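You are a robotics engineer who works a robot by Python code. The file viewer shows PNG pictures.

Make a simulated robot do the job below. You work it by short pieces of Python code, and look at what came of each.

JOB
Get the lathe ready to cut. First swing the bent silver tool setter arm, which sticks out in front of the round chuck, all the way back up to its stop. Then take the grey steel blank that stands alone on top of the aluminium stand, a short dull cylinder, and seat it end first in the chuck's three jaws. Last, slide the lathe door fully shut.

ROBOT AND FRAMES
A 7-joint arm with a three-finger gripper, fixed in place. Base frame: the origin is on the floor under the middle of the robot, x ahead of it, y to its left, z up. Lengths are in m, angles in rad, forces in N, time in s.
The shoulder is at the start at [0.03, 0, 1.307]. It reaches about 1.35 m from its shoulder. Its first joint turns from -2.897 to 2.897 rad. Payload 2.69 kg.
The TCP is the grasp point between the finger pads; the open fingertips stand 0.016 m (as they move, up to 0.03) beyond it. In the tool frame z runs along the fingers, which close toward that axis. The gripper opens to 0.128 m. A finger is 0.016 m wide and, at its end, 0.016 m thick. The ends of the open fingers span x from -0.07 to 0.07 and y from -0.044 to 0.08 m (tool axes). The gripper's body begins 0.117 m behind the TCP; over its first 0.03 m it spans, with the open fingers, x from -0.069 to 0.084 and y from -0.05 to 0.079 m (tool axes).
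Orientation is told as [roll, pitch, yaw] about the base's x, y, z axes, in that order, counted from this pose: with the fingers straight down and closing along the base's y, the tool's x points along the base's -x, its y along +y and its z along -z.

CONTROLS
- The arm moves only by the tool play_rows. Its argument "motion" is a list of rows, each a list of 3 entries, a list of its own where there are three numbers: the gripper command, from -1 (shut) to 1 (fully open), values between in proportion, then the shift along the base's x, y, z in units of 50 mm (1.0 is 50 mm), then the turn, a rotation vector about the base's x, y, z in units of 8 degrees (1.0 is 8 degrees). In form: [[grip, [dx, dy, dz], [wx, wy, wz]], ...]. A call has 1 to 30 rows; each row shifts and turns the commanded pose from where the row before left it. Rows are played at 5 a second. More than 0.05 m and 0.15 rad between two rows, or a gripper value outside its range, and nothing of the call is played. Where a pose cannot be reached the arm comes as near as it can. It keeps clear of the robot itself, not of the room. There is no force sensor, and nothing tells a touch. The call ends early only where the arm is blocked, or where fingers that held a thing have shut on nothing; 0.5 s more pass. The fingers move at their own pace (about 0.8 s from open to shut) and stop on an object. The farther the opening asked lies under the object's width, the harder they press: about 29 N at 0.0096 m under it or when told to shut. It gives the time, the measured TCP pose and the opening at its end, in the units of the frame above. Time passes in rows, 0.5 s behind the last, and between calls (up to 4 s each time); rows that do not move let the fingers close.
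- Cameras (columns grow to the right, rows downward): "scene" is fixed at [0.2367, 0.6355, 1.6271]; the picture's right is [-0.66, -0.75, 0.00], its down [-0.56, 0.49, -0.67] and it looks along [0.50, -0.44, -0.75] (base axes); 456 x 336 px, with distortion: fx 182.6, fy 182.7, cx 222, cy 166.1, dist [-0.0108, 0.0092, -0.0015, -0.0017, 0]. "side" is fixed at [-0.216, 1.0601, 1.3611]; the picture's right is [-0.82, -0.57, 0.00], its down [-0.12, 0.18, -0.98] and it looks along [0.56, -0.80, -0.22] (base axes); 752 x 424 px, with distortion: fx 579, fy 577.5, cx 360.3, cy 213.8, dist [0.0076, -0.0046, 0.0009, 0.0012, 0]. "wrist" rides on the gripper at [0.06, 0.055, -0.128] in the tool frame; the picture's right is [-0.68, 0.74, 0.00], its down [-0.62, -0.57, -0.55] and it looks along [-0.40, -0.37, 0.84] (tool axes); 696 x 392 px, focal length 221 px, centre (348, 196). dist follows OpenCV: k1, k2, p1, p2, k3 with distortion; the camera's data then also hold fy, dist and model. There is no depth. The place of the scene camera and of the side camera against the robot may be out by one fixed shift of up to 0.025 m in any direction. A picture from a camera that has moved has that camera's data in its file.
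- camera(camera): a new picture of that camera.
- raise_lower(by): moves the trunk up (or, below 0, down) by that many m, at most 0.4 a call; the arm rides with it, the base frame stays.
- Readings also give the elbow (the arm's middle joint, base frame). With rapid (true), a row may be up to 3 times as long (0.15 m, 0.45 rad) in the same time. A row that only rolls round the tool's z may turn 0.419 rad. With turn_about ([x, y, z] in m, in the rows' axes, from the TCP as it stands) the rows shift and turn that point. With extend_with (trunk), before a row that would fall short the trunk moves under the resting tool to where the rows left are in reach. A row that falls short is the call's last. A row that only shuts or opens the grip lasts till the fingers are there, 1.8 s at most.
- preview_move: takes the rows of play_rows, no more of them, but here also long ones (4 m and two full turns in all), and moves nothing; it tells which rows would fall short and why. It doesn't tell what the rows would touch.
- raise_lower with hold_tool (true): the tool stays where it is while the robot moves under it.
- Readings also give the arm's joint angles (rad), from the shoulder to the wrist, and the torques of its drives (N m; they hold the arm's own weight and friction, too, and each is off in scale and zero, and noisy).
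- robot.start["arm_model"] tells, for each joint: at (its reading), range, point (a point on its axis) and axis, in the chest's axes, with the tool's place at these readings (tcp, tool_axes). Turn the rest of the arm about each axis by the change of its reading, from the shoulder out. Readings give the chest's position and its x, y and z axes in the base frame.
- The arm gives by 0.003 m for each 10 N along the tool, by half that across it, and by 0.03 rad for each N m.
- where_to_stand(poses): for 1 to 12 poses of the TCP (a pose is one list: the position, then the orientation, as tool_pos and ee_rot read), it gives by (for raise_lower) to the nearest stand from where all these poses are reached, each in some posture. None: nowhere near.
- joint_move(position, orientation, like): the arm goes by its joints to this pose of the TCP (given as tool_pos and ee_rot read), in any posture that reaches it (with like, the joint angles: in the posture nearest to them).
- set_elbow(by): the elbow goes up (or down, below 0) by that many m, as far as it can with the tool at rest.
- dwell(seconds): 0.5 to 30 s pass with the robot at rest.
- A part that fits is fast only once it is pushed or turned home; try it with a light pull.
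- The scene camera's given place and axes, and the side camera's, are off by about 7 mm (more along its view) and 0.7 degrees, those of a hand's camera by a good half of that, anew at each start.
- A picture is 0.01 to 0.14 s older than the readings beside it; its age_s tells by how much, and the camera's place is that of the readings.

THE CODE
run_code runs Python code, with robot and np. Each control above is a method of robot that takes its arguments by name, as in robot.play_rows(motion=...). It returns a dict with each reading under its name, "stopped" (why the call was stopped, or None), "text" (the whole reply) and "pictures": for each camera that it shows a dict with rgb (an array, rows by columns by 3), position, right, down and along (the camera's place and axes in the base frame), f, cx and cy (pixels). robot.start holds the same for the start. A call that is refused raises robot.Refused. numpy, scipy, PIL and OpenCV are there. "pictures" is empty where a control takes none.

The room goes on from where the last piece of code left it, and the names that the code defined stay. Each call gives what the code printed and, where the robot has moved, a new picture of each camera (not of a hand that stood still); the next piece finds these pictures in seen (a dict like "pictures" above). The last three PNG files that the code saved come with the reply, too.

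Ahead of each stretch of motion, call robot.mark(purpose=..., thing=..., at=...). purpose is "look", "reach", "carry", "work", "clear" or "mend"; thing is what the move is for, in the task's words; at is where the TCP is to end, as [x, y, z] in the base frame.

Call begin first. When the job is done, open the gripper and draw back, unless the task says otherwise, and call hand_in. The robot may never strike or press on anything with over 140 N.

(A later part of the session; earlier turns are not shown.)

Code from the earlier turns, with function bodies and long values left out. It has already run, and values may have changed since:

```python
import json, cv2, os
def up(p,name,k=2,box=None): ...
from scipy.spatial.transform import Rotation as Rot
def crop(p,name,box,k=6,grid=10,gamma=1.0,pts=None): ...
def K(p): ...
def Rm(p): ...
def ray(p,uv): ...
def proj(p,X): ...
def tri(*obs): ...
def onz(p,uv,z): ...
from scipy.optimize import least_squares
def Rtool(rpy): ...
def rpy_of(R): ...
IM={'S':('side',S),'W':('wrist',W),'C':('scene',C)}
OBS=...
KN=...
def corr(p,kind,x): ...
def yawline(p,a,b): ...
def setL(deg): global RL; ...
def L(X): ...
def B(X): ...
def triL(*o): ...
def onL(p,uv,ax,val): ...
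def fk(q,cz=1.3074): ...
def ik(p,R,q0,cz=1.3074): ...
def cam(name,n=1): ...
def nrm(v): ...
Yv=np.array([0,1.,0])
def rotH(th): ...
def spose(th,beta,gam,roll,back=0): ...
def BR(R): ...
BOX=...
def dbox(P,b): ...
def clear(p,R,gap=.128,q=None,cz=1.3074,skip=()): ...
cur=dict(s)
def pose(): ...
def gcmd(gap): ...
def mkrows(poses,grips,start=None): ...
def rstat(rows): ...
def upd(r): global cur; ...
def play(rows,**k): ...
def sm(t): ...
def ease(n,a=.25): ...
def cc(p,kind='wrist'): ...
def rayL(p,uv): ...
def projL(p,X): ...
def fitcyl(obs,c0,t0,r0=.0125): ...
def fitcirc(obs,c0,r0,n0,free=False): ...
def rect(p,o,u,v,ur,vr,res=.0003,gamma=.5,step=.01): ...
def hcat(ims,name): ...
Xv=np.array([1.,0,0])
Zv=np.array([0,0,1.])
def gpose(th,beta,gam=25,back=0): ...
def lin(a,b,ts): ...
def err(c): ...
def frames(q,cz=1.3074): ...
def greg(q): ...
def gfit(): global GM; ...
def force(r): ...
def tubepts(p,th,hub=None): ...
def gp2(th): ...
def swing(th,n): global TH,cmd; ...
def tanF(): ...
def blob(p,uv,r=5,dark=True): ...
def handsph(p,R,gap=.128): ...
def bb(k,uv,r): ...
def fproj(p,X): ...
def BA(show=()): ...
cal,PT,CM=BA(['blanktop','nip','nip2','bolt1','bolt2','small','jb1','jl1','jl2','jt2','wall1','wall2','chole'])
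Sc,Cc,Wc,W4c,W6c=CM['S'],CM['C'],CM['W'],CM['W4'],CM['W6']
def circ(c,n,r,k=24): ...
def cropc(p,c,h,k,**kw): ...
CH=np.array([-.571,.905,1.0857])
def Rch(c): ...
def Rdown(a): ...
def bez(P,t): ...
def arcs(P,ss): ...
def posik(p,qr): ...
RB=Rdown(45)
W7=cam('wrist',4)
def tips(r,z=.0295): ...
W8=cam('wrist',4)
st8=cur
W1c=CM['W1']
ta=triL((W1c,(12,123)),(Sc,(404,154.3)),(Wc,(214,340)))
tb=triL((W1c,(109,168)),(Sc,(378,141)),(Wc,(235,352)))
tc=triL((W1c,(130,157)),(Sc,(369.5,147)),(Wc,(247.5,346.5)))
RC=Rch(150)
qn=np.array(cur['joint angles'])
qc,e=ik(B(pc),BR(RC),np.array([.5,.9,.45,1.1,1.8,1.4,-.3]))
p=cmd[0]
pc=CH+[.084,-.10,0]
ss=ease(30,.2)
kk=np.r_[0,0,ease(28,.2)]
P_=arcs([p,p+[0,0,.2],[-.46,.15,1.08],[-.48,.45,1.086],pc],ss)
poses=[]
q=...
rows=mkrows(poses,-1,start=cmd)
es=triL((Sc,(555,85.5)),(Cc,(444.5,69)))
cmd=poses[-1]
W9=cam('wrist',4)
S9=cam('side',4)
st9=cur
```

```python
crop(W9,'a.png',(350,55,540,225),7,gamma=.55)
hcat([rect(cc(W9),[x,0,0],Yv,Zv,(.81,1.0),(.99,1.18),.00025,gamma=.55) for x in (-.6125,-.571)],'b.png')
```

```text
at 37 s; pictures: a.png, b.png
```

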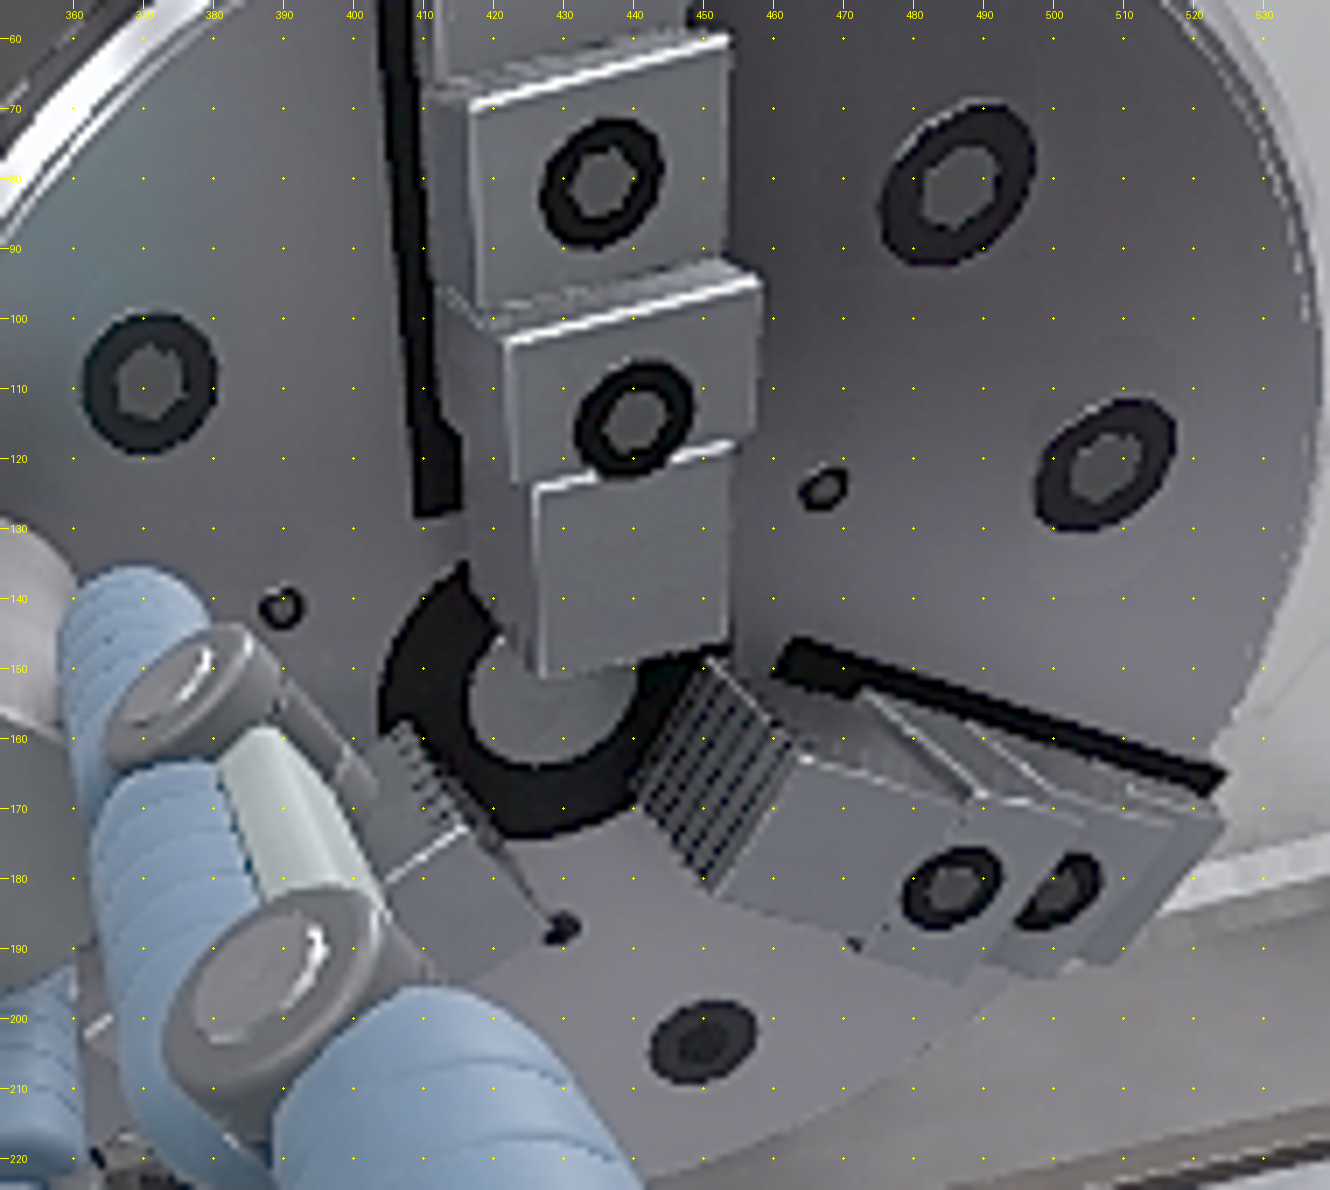

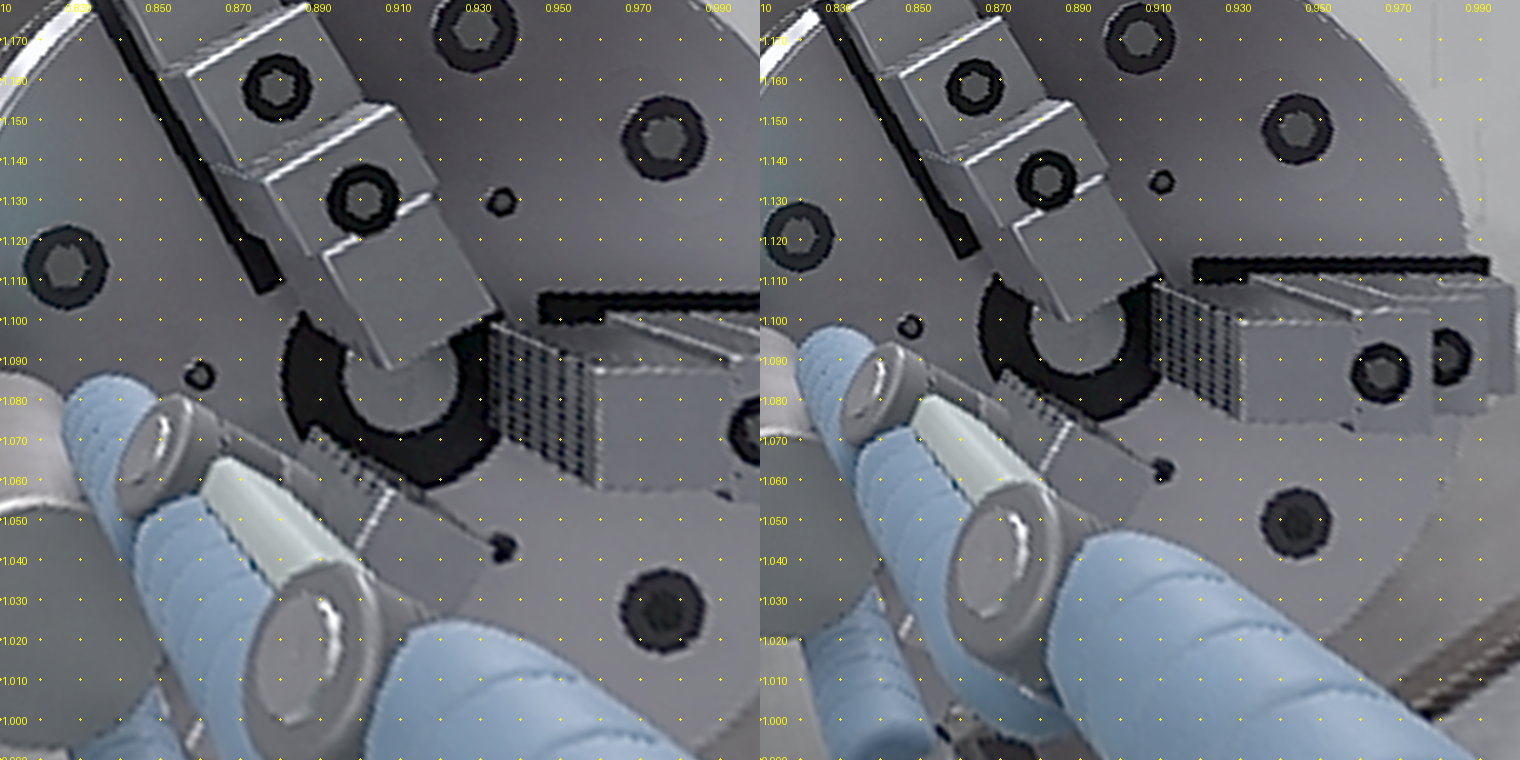

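```python
from scipy.ndimage import map_coordinates
for k,p_ in dict(W7=W7,W8=W8,W9=W9).items(): IM[k]=('wrist',p_)
for n,uv in dict(bolt1=(370.9,109.3),small=(389.6,141.4),jt2=(435.4,80.8),jb1=(485.5,181.4)).items(): OBS[n]['W9']=uv
OBS['jt1']={'W4':(277.8,89.3),'W9':(440.1,114.4)}
OBS['stop']={'W4':(321.5,62.8),'W9':(428.5,152.9)}
def edge(p,c,angs,r0,w=3):
    g=p['rgb'].astype(float);out=[]
    for a in np.radians(angs):
        d=np.array([np.cos(a),np.sin(a)]);r1=r0(a) if callable(r0) else r0;rs=np.arange(r1-w,r1+w,.1);P=np.array(c)+rs[:,None]*d
        v=np.stack([map_coordinates(g[...,i],[P[:,1],P[:,0]],order=3) for i in range(3)],1).mean(1)
        out.append(P[np.abs(np.gradient(v)).argmax()])
    return np.array(out)
e7=edge(W7,(341,151.7),range(0,360,20),lambda a:1/np.hypot(np.cos(a)/19.2,np.sin(a)/17.7),1.5)
e8=edge(W8,(341.8,176.5),list(range(50,310,15)),lambda a:1/np.hypot(np.cos(a)/24.3,np.sin(a)/21.2),1.5)
f8=edge(W8,(343,145),list(range(200,335,15)),18,2)
def ccen(p,e,z):
    P=np.array([onL(p,uv,2,z) for uv in e])[:,:2];o=least_squares(lambda x:np.linalg.norm(P-x[:2],axis=1)-x[2],[*P.mean(0),.017]);return o.x,np.abs(o.fun).max()
for z in (.854,.857,.86,.863): print(z,ccen(cc(W7),e7,z),ccen(cc(W8),e8,z),ccen(cc(W8),f8,z-.0585))
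print(L(np.array(st8['tool_pos'])))
x,_=ccen(cc(W7),e7,.86);OBS['blanktop']['W7']=tuple(projL(cc(W7),[x[0],x[1],.86])[0])
crop(W7,'a.png',(0,40,260,290),4,gamma=.7)
crop(W8,'b.png',(0,40,260,310),4,gamma=.7)
crop(W8,'c.png',(300,115,385,205),10,pts=np.vstack([e8,f8]))
```

```text
0.854 (array([-0.7604,  0.1884,  0.0178]), np.float64(0.0007578569335040183)) (array([-0.7611,  0.188 ,  0.0178]), np.float64(0.0011152655442174426)) (array([-0.7593,  0.1873,  0.0181]), np.float64(0.0012319319198396787))
0.857 (array([-0.7592,  0.1884,  0.0175]), np.float64(0.000746065625301006)) (array([-0.7594,  0.188 ,  0.0174]), np.float64(0.0010918115798850443)) (array([-0.7582,  0.1873,  0.0178]), np.float64(0.0012135589331825243))
0.86 (array([-0.7579,  0.1883,  0.0173]), np.float64(0.000734274317015414)) (array([-0.7577,  0.1879,  0.017 ]), np.float64(0.0010683576155629988)) (array([-0.757 ,  0.1873,  0.0175]), np.float64(0.001195185946428333))
0.863 (array([-0.7567,  0.1883,  0.017 ]), np.float64(0.0007224830087596175)) (array([-0.7561,  0.1879,  0.0167]), np.float64(0.0010449036512330534)) (array([-0.7558,  0.1873,  0.0173]), np.float64(0.0011768129595826765))
[-0.7568  0.1899  0.8722]
at 37 s; pictures: a.png, b.png, c.png
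```

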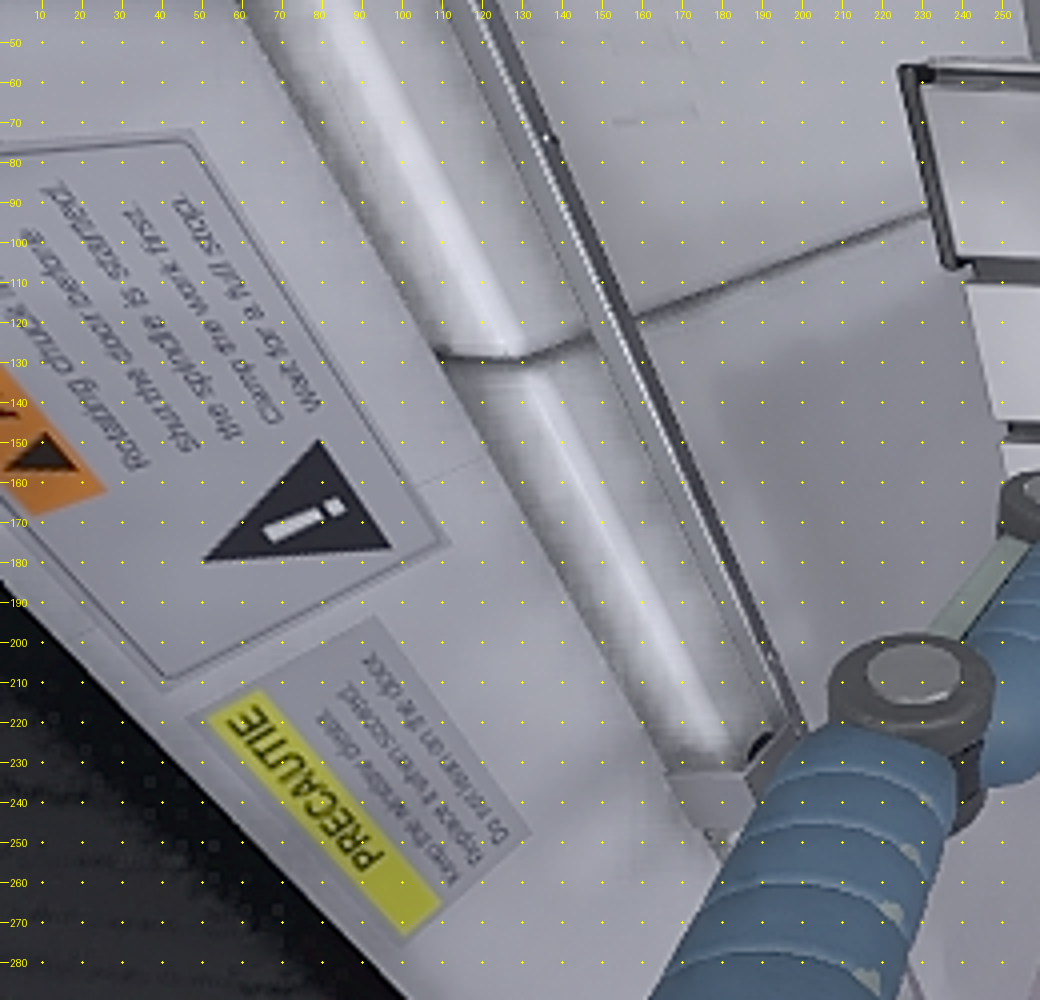

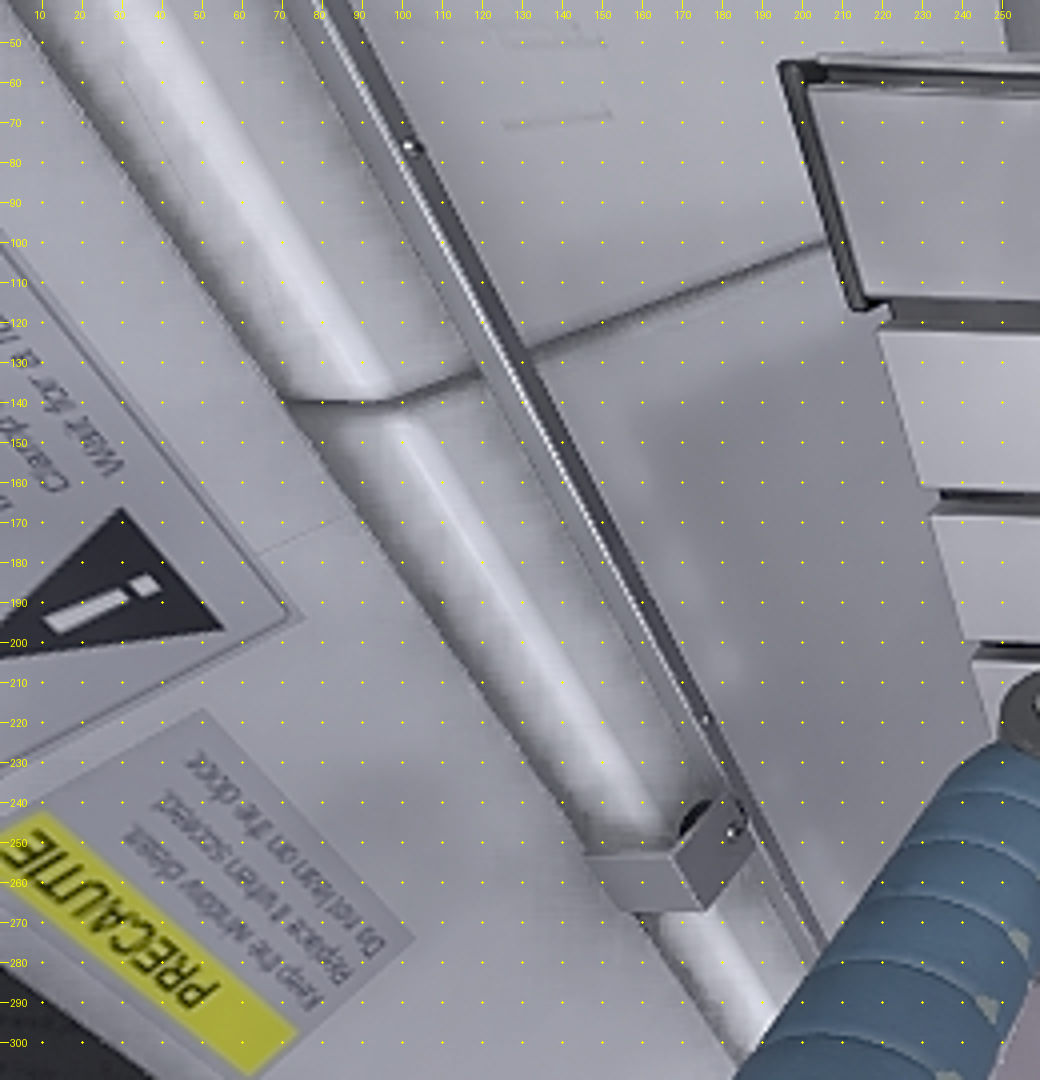

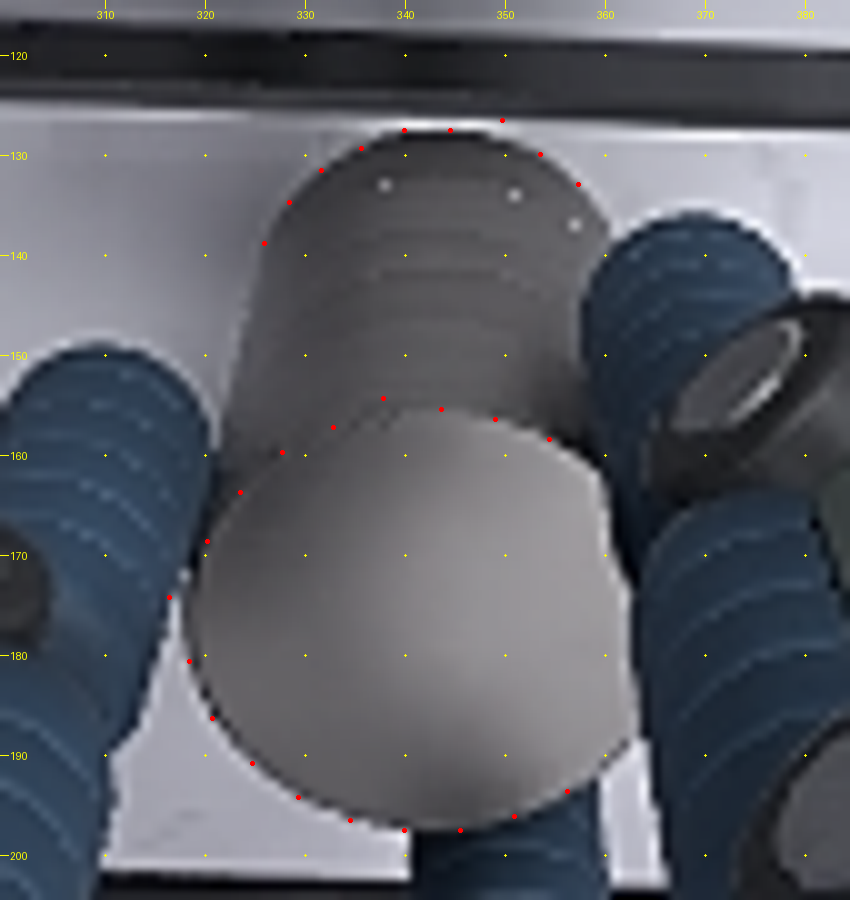

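```python
OBS['tr1']={'S':(175.9,303.7),'W7':(50,179.7)}
OBS['tr2']={'S':(169.1,320.3),'W7':(97.7,176.3),'W8':(55.7,196.7)}
OBS['tr3']={'S':(184.8,319.3),'W7':(79,149),'W8':(29.8,166.2)}
x,_=ccen(cc(W8),e8,.86);uv8=tuple(projL(cc(W8),[x[0],x[1],.86])[0])
KN=KN[:3]+[(np.array(st8['tool_pos'])+Rtool(st8['ee_rot'])@[0,0,.0115],{'W8':uv8})]*3
cal,PT,CM=BA(['blanktop','nip','nip2','bolt1','bolt2','small','jb1','jl1','jl2','jt1','jt2','stop','wall1','wall2','chole','tr1','tr2','tr3','seam','yel','screw'])
W9c=CM['W9']
# chuck model fit in W9 and W4
def chuckpts(x):
    c=x[:3];R=Rot.from_rotvec(x[3:6]).as_matrix();rb,ab,rs,h1,r1,h2,r2=x[6:13]
    f=lambda h,r,a:c+R@[h,r*np.cos(np.radians(a)),r*np.sin(np.radians(a))]
    d={'stop':f(x[13],0,0)}
    for a in (60,180,300): d['s%d'%a]=f(0,rs,a);d['b%d-'%a]=f(0,rb,a-ab);d['b%d+'%a]=f(0,rb,a+ab)
    for a in (0,120,240): d['j%d'%a]=f(h1,r1,a);d['k%d'%a]=f(h2,r2,a)
    return d
CO={'W9':{'b180-':(370.9,109.3),'s180':(389.6,141.4),'k120':(435.4,80.8),'j120':(440.1,114.4),'j0':(485.5,181.4),'stop':(428.5,152.9),'s60':(467.1,124.3),'b60+':(486.3,81),'b60-':(507.4,121.1),'b300+':(450,203.5),'s300':(429.7,187.2)},
'W4':{'b180-':(337.7,119.5),'b180+':(375,75),'s180':(340,82.5),'j120':(277.8,89.3),'k120':(279,118.7),'j0':(278.5,20.7),'stop':(321.5,62.8)},
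'W3':{'j0':(327,151),'j240':(351.3,132.3),'k240':(366.7,117.3)},'W1':{'j240':(354.5,102),'k240':(366.2,90),'k120':(351.7,167.8),'b180-':(380,152),'s180':(373,133.8)}}
def cres(x,keys):
    d=chuckpts(x);return np.concatenate([fproj(CM[k],B(d[n]))[0]-uv for k in keys for n,uv in CO[k].items()])
o=least_squares(lambda x:cres(x,CO),[-.6125,.907,1.086,0,0,0,.088,18,.05,.041,.058,.03,.083,0],x_scale=.01)
XC=o.x;print(XC,np.degrees(XC[3:6]),np.abs(o.fun).max())
o=least_squares(lambda x:cres(np.r_[x,XC[6:]],['W9']),XC[:6],x_scale=.01);print(o.x,np.degrees(o.x[3:]),np.abs(o.fun).max())
```

```text
[[ 0.     -0.007  -0.0104  0.0005 -0.0005 -0.0019]
 [-0.0036  0.0061 -0.0099 -0.0011 -0.0043 -0.0063]
 [ 0.0031  0.0022  0.0059  0.0106 -0.0015 -0.0052]] 23.425773584687846 sd wrist [0.0006 0.0008 0.0008 0.0025 0.0023 0.0018]
blanktop [-0.7566  0.1893  0.8611] {'S': [0.0, 0.2], 'W': [0.2, 0.2], 'C': [-0.1, -0.6], 'W6': [-0.3, 0.1], 'W7': [0.1, -0.3]}
nip [-0.6237  0.8454  1.1971] {'S': [0.3, -0.3], 'W': [0.2, -0.1], 'W51': [0.1, -0.1], 'W6': [-0.1, 0.1]}
nip2 [-0.6176  0.8377  0.9773] {'W1': [-0.1, 0.0], 'W3': [0.1, -0.0]}
bolt1 [-0.6123  0.8256  1.1134] {'W1': [-0.1, 0.2], 'W4': [0.2, 0.0], 'W6': [0.1, -0.1], 'W9': [0.0, -0.0]}
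bolt2 [-0.6134  0.8264  1.0585] {'W4': [0.1, -0.1], 'W5': [-0.1, 0.1], 'W6': [0.1, -0.0]}
small [-0.6115  0.8586  1.0863] {'W4': [0.1, -0.0], 'W5': [-0.1, -0.0], 'W1': [0.0, 0.1], 'W9': [0.0, -0.0]}
jb1 [-0.572   0.9654  1.0863] {'W3': [0.1, 0.1], 'W4': [0.0, -0.2], 'W9': [0.0, -0.1]}
jl1 [-0.5695  0.8764  1.0366] {'W1': [-0.1, -0.0], 'W3': [0.1, 0.0]}
jl2 [-0.5816  0.8634  1.0142] {'W1': [-0.1, -0.0], 'W3': [0.1, 0.0]}
jt1 [-0.5721  0.8813  1.1348] {'W4': [-0.0, 0.1], 'W9': [0.0, 0.1]}
jt2 [-0.5841  0.8679  1.1581] {'W1': [0.2, 0.1], 'W4': [-0.1, -0.0], 'W9': [0.0, 0.1]}
stop [-0.6126  0.9097  1.086 ] {'W4': [-0.0, 0.1], 'W9': [-0.0, 0.1]}
wall1 [-0.7781  0.6687  1.2008] {'W1': [0.0, 0.1], 'W3': [-0.0, 0.1], 'W5': [-0.0, -0.5], 'W6': [0.1, 0.5]}
wall2 [-0.7773  0.669   1.4002] {'W1': [-0.1, 0.1], 'W4': [0.1, -0.0]}
chole [-0.6675  0.7857  1.0867] {'W': [0.0, -0.2], 'W1': [0.1, -0.7], 'W3': [0.2, 0.2], 'W4': [-0.4, 0.1], 'W51': [-0.1, 0.1], 'W6': [0.2, -0.2]}
tr1 [-0.8103  0.5065  0.8365] {'S': [0.1, 0.1], 'W7': [-0.0, 0.0]}
tr2 [-0.8292  0.5059  0.794 ] {'S': [0.2, 0.0], 'W7': [-0.2, 0.0], 'W8': [0.1, 0.1]}
tr3 [-0.7921  0.5068  0.7935] {'S': [-0.1, 0.0], 'W7': [0.1, 0.0], 'W8': [-0.0, -0.0]}
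seam [-0.0325  0.4879  0.7384] {'S': [0.2, -0.0], 'W': [0.2, -0.1], 'C': [-0.0, -0.3]}
yel [-0.8823  0.5126  0.9604] {'S': [-0.3, -0.1], 'W': [-0.2, -0.1], 'C': [0.1, -0.1]}
screw [-0.6944  0.5087  0.8945] {'S': [0.2, 0.0], 'W': [0.2, 0.1], 'C': [-0.1, 0.2]}
[-0.6121  0.9093  1.0862  0.0007  0.0018  0.0009  0.0884 17.9837  0.0501  0.04    0.0563  0.028   0.0831 -0.0002] [0.0393 0.1045 0.0529] 0.42603966775189406
[-0.6122  0.9093  1.0862  0.0002  0.0025  0.0003] [0.0095 0.1441 0.0164] 0.39750014444274484
at 37 s; pictures: none, as the robot has not moved
```

```python
CH=np.array([-.5715,.9089,1.0860])
pre=(CH+[.080,0,0],RC)
poses=lin(cmd,pre,ease(7,.35))
robot.mark(purpose='carry',thing='steel blank',at=B(CH+[.03,0,0]).tolist())
play(mkrows(poses,-1,start=cmd));cmd=pre;err(cmd)
W10=cam('wrist',4);S10=cam('side',4);st10=cur
print(force(st9),force(st10))
d=chuckpts(XC);p,R=pose();Sc=CM['S']
pts=np.vstack([list(d.values()),circ(p+R[:,2]*.070,R[:,2],.0175),circ(p+R[:,2]*.011,R[:,2],.0175)])
crop(W10,'a.png',(250,30,440,220),6,gamma=.6,pts=projL(cc(W10),pts))
crop(S10,'b.png',(235,135,420,225),7,gamma=.8,pts=projL(Sc,[CH]))
```

```text
stopped None t 38.8 L [-0.4903  0.9092  1.0847] z [-1.      0.0022 -0.0007] gap 0.0347 
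 q [0.574, 1.119, 0.281, 0.993, 1.728, 1.426, -0.309] tau [-0.5, -65.87, -32.54, -9.45, 2.46, 2.57, -0.5] elbowL [-0.1322  0.5388  1.4262] cz 1.3039
err mm [ 1.2  0.3 -1.3] deg [-0.14 -0.04 -0.13]
(array([ 0.5, -2.5,  6.5]), array([ 0.  , -0.43, -0.54])) (array([ 1.2, -2.8,  5.2]), array([ 0.05, -0.15, -0.69]))
at 39 s; pictures: scene, wrist, side, a.png, b.png
```

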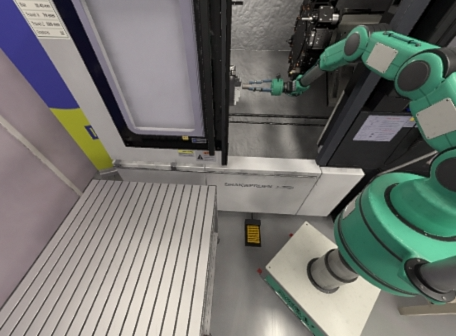

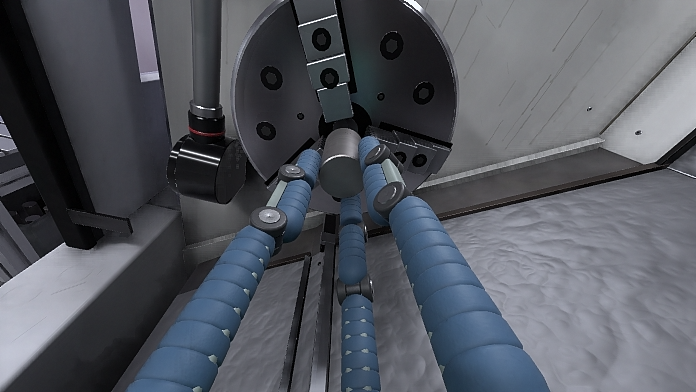

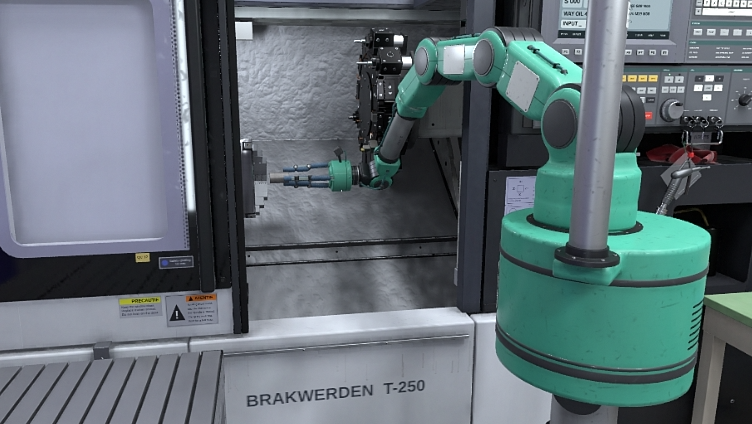

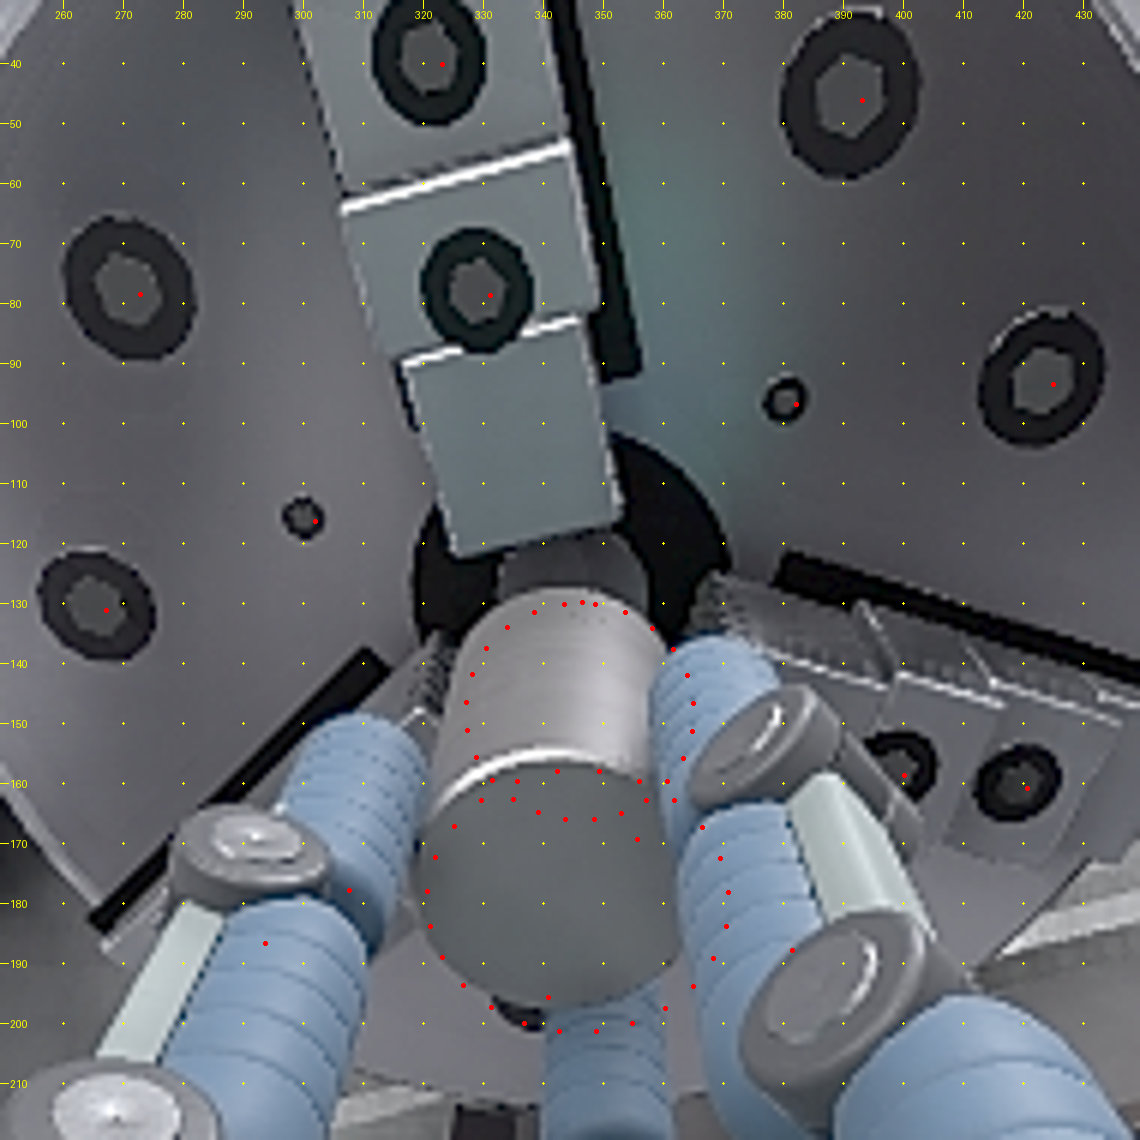

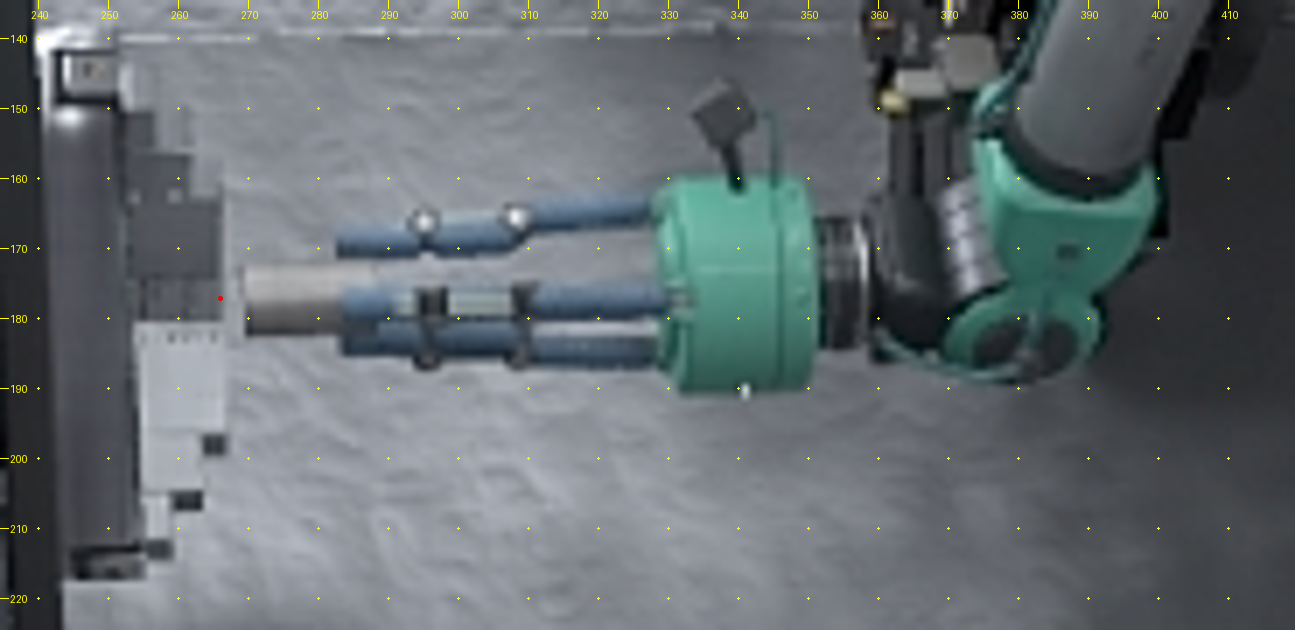

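```python
CO10={'k120':(321,39),'j120':(328.9,77.9),'b180-':(270.8,77.8),'b180+':(265.5,130.2),'s180':(300,115.7),'s60':(380.2,96.2),'b60+':(391,45.5),'b60-':(423.1,92.7),'k0':(419,160)}
def pnp(p,obs):
    d=chuckpts(XC)
    def cm(x): c=cal.copy();c[12:]+=x;return corr(p,'wrist',c)
    o=least_squares(lambda x:np.concatenate([(fproj(cm(x),B(d[n]))[0]-uv)/.3 for n,uv in obs.items()]+[x/np.array([.002]*3+[.005]*3)]),np.zeros(6),x_scale=.01)
    print(o.x,np.abs(o.fun).max());return cm(o.x)
W10c=pnp(W10,CO10)
f10=edge(W10,(343,145),list(range(200,335,15)),18,1.5);e10=edge(W10,(341.8,176.5),list(range(50,310,15)),lambda a:1/np.hypot(np.cos(a)/24.3,np.sin(a)/21.2),1.5)
def ccx(p,e,X,r):
    P=np.array([onL(p,uv,0,X) for uv in e])[:,1:];o=least_squares(lambda x:(np.linalg.norm(P-x,axis=1)-r)*1e3,XC[1:3],loss='soft_l1',f_scale=.2);return ((o.x-XC[1:3])*1e3).round(1),np.abs(o.fun).max().round(2)
print('far',ccx(W10c,f10,p[0]-.069,.0175),'near',ccx(W10c,e10,p[0]-.011,.017))
crop(W10,'a.png',(300,105,385,205),10,pts=np.vstack([projL(W10c,circ([p[0]-.069,*XC[1:3]],Xv,.0175)),projL(W10c,circ([p[0]-.011,*XC[1:3]],Xv,.0175))]))
```

```text
[ 0.0014  0.0008 -0.0002  0.0007 -0.0022 -0.0005] 1.0505857400348382
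far (array([-1.1,  0.1]), np.float64(0.07)) near (array([-1.4, -0.2]), np.float64(0.8))
at 39 s; pictures: a.png
```

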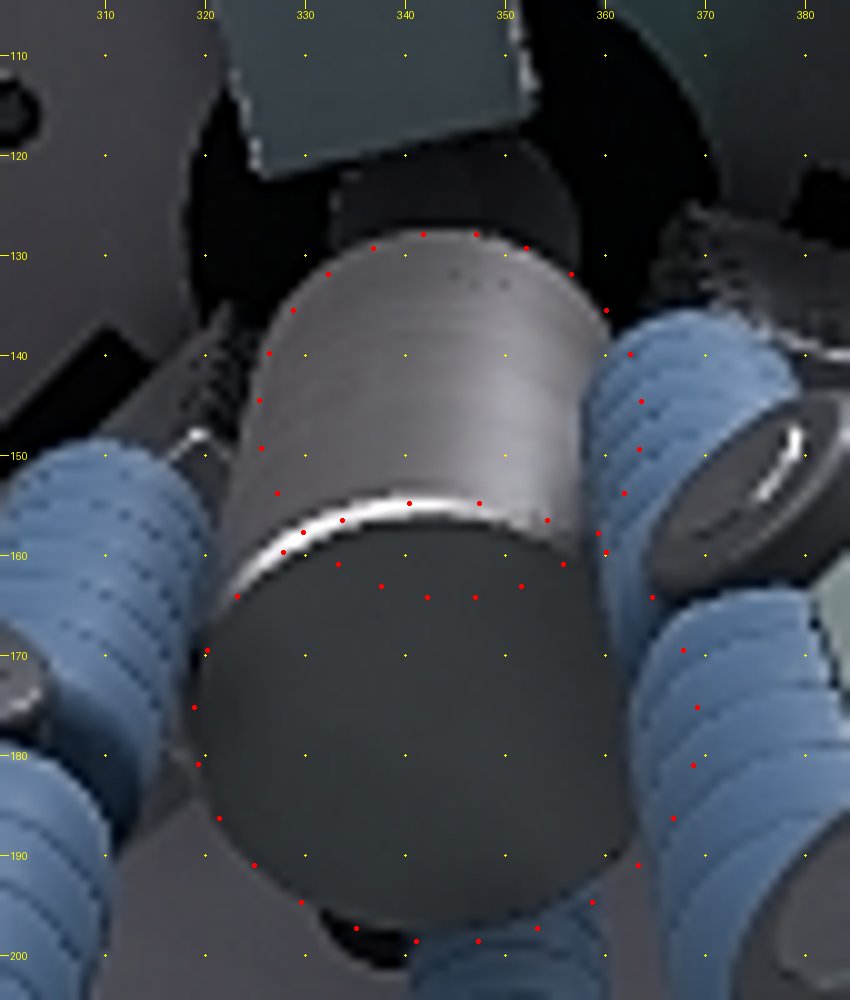

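```python
a=cmd[0].copy();off=np.array([0,.0012,.0003])
poses=[(a+off*sm(t/.12)+np.array([-.054*t,0,0]),RC) for t in ease(10,.35)]
robot.mark(purpose='carry',thing='steel blank',at=B(poses[-1][0]).tolist())
play(mkrows(poses,-1,start=cmd));cmd=poses[-1];err(cmd)
W11=cam('wrist',4);S11=cam('side',4);st11=cur
print(force(st10),force(st11))
crop(W11,'a.png',(250,30,440,220),6,gamma=.6)
crop(S11,'b.png',(235,135,350,225),10,gamma=.8)
```

```text
stopped None t 41.1 L [-0.5408  0.9105  1.0855] z [-1.      0.0037  0.0019] gap 0.0347 
 q [0.522, 1.148, 0.264, 0.951, 1.761, 1.386, -0.286] tau [-14.07, -69.19, -36.36, -11.52, 3.2, 2.26, -0.45] elbowL [-0.1611  0.5331  1.4158] cz 1.3037
err mm [ 4.7  0.4 -0.8] deg [-0.02  0.11 -0.21]
(array([ 1.2, -2.8,  5.2]), array([ 0.05, -0.15, -0.69])) (array([-14.7,  -2.1,   6.4]), array([-0.03, -0.21, -1.09]))
at 41 s; pictures: scene, wrist, side, a.png, b.png
```

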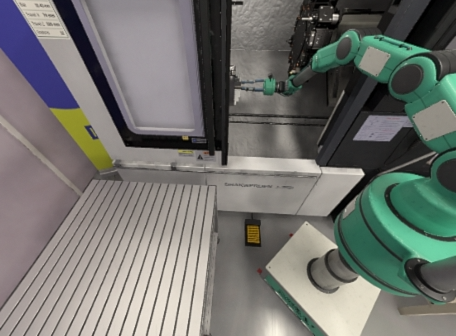

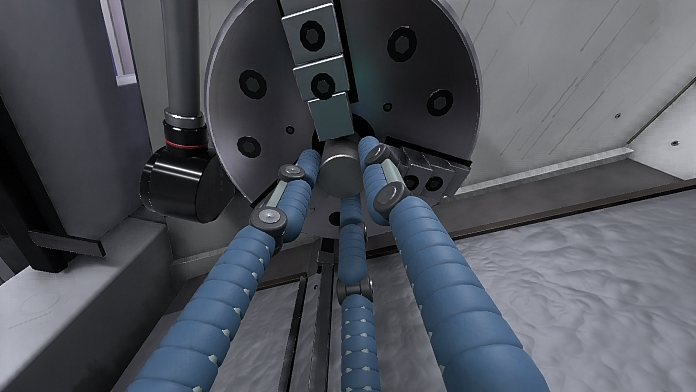

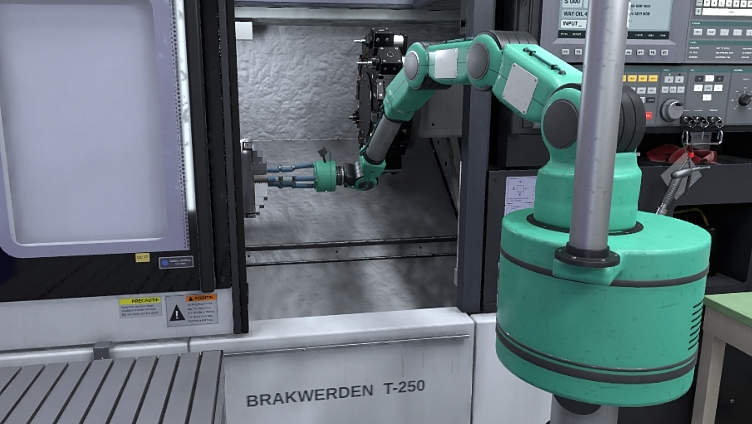

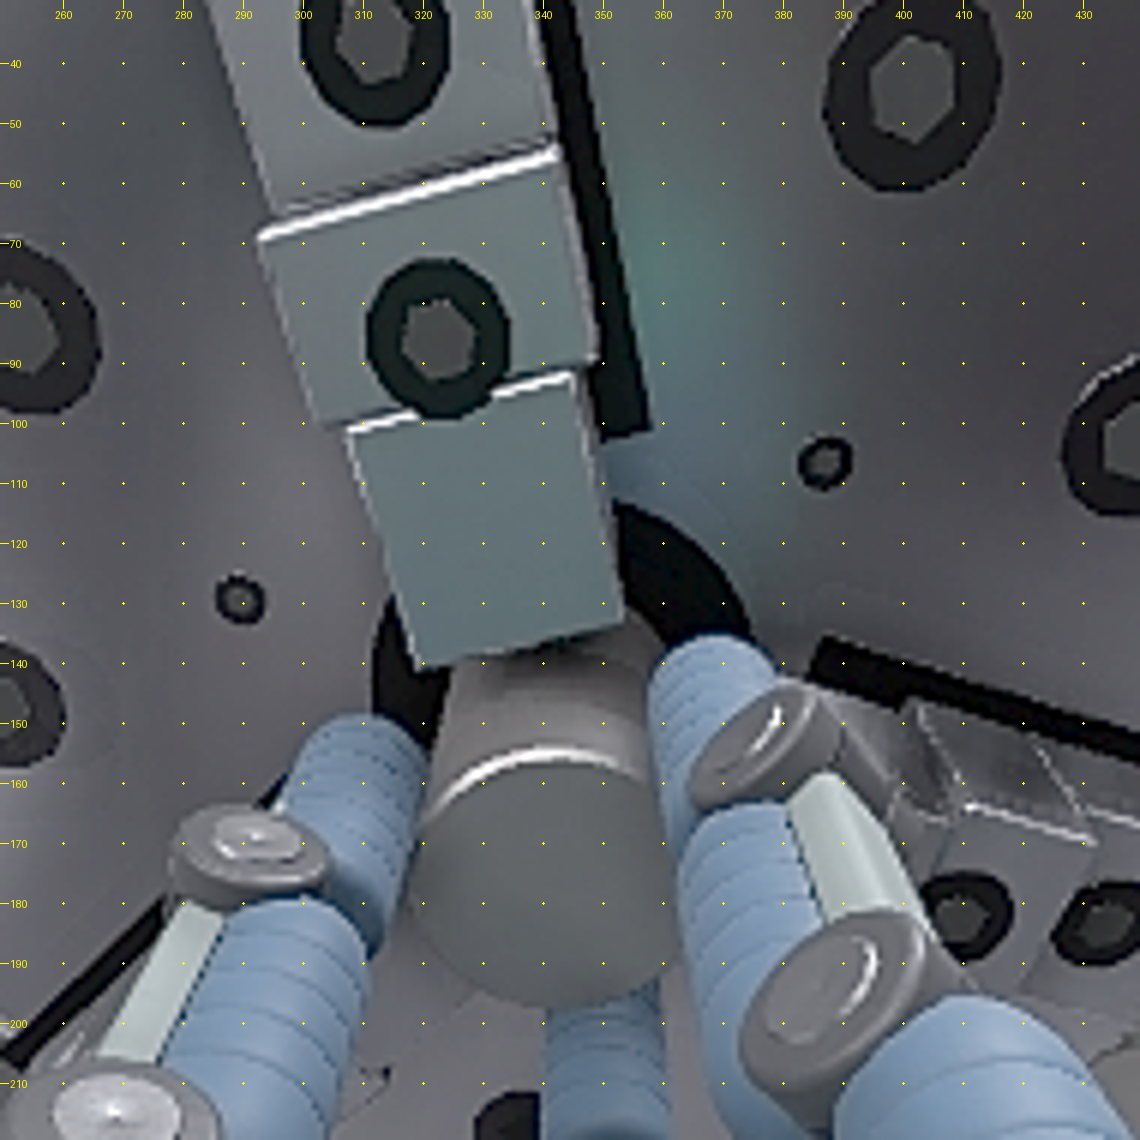

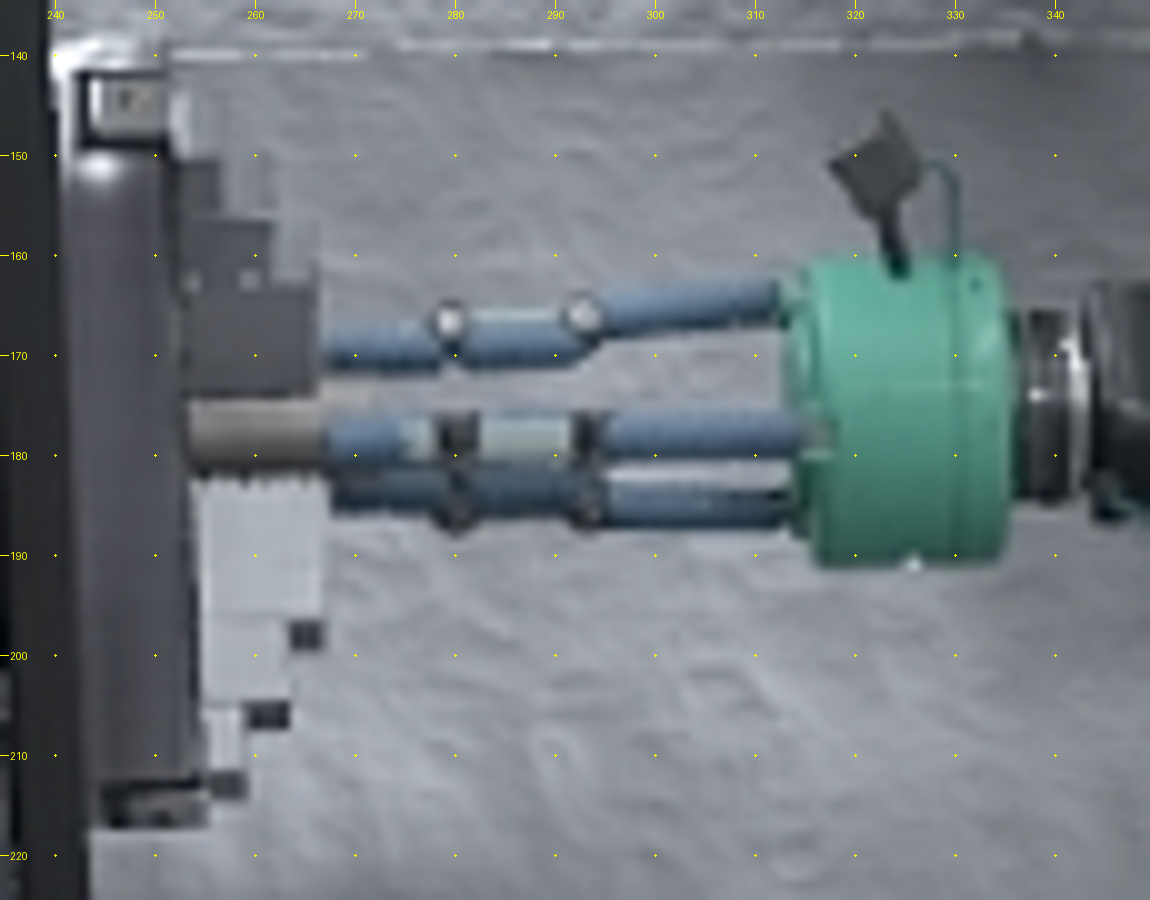

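```python
c2=(cmd[0]+[-.005,0,0],RC)
robot.mark(purpose='work',thing='steel blank',at=B(c2[0]).tolist())
play(mkrows(lin(cmd,c2,[.5,1,1]),-1,start=cmd));cmd=c2;err(cmd);print(force(cur));W12=cam('wrist',3);st12=cur
c3=(np.array([-.5408+.004,cmd[0][1],cmd[0][2]]),RC)
robot.mark(purpose='work',thing='steel blank',at=B(c3[0]).tolist())
play(mkrows(lin(cmd,c3,[.35,.7,.9,1]),-1,start=cmd));cmd=c3;err(cmd);print(force(cur));W13=cam('wrist',3);st13=cur
hcat([cropc(w,(342,140),70,4,gamma=.6) for w in (W11,W12,W13)],'a.png');os.remove('t.png')
```

```text
stopped None t 41.8 L [-0.5408  0.9105  1.0854] z [-1.      0.0012  0.0028] gap 0.0347 
 q [0.522, 1.15, 0.264, 0.949, 1.763, 1.386, -0.286] tau [-23.51, -69.54, -35.76, -11.63, 3.0, 1.65, -0.48] elbowL [-0.1595  0.5345  1.4168] cz 1.3046
err mm [ 9.7  0.4 -0.9] deg [-0.02  0.16 -0.07]
(array([-25.5,  -2.3,   5.2]), array([-0.01, -0.41, -1.38]))
stopped None t 43.6 L [-0.5363  0.9096  1.0853] z [-1.      0.0047  0.0019] gap 0.0347 
 q [0.527, 1.141, 0.269, 0.956, 1.761, 1.389, -0.29] tau [-0.45, -66.65, -34.26, -9.92, 2.43, 2.57, -0.44] elbowL [-0.1566  0.5308  1.4181] cz 1.3047
err mm [ 0.5 -0.5 -1. ] deg [-0.19  0.11 -0.27]
(array([ 1.4, -2.7,  5.7]), array([-0.01, -0.29, -0.6 ]))
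at 44 s; pictures: scene, wrist, side, a.png
```

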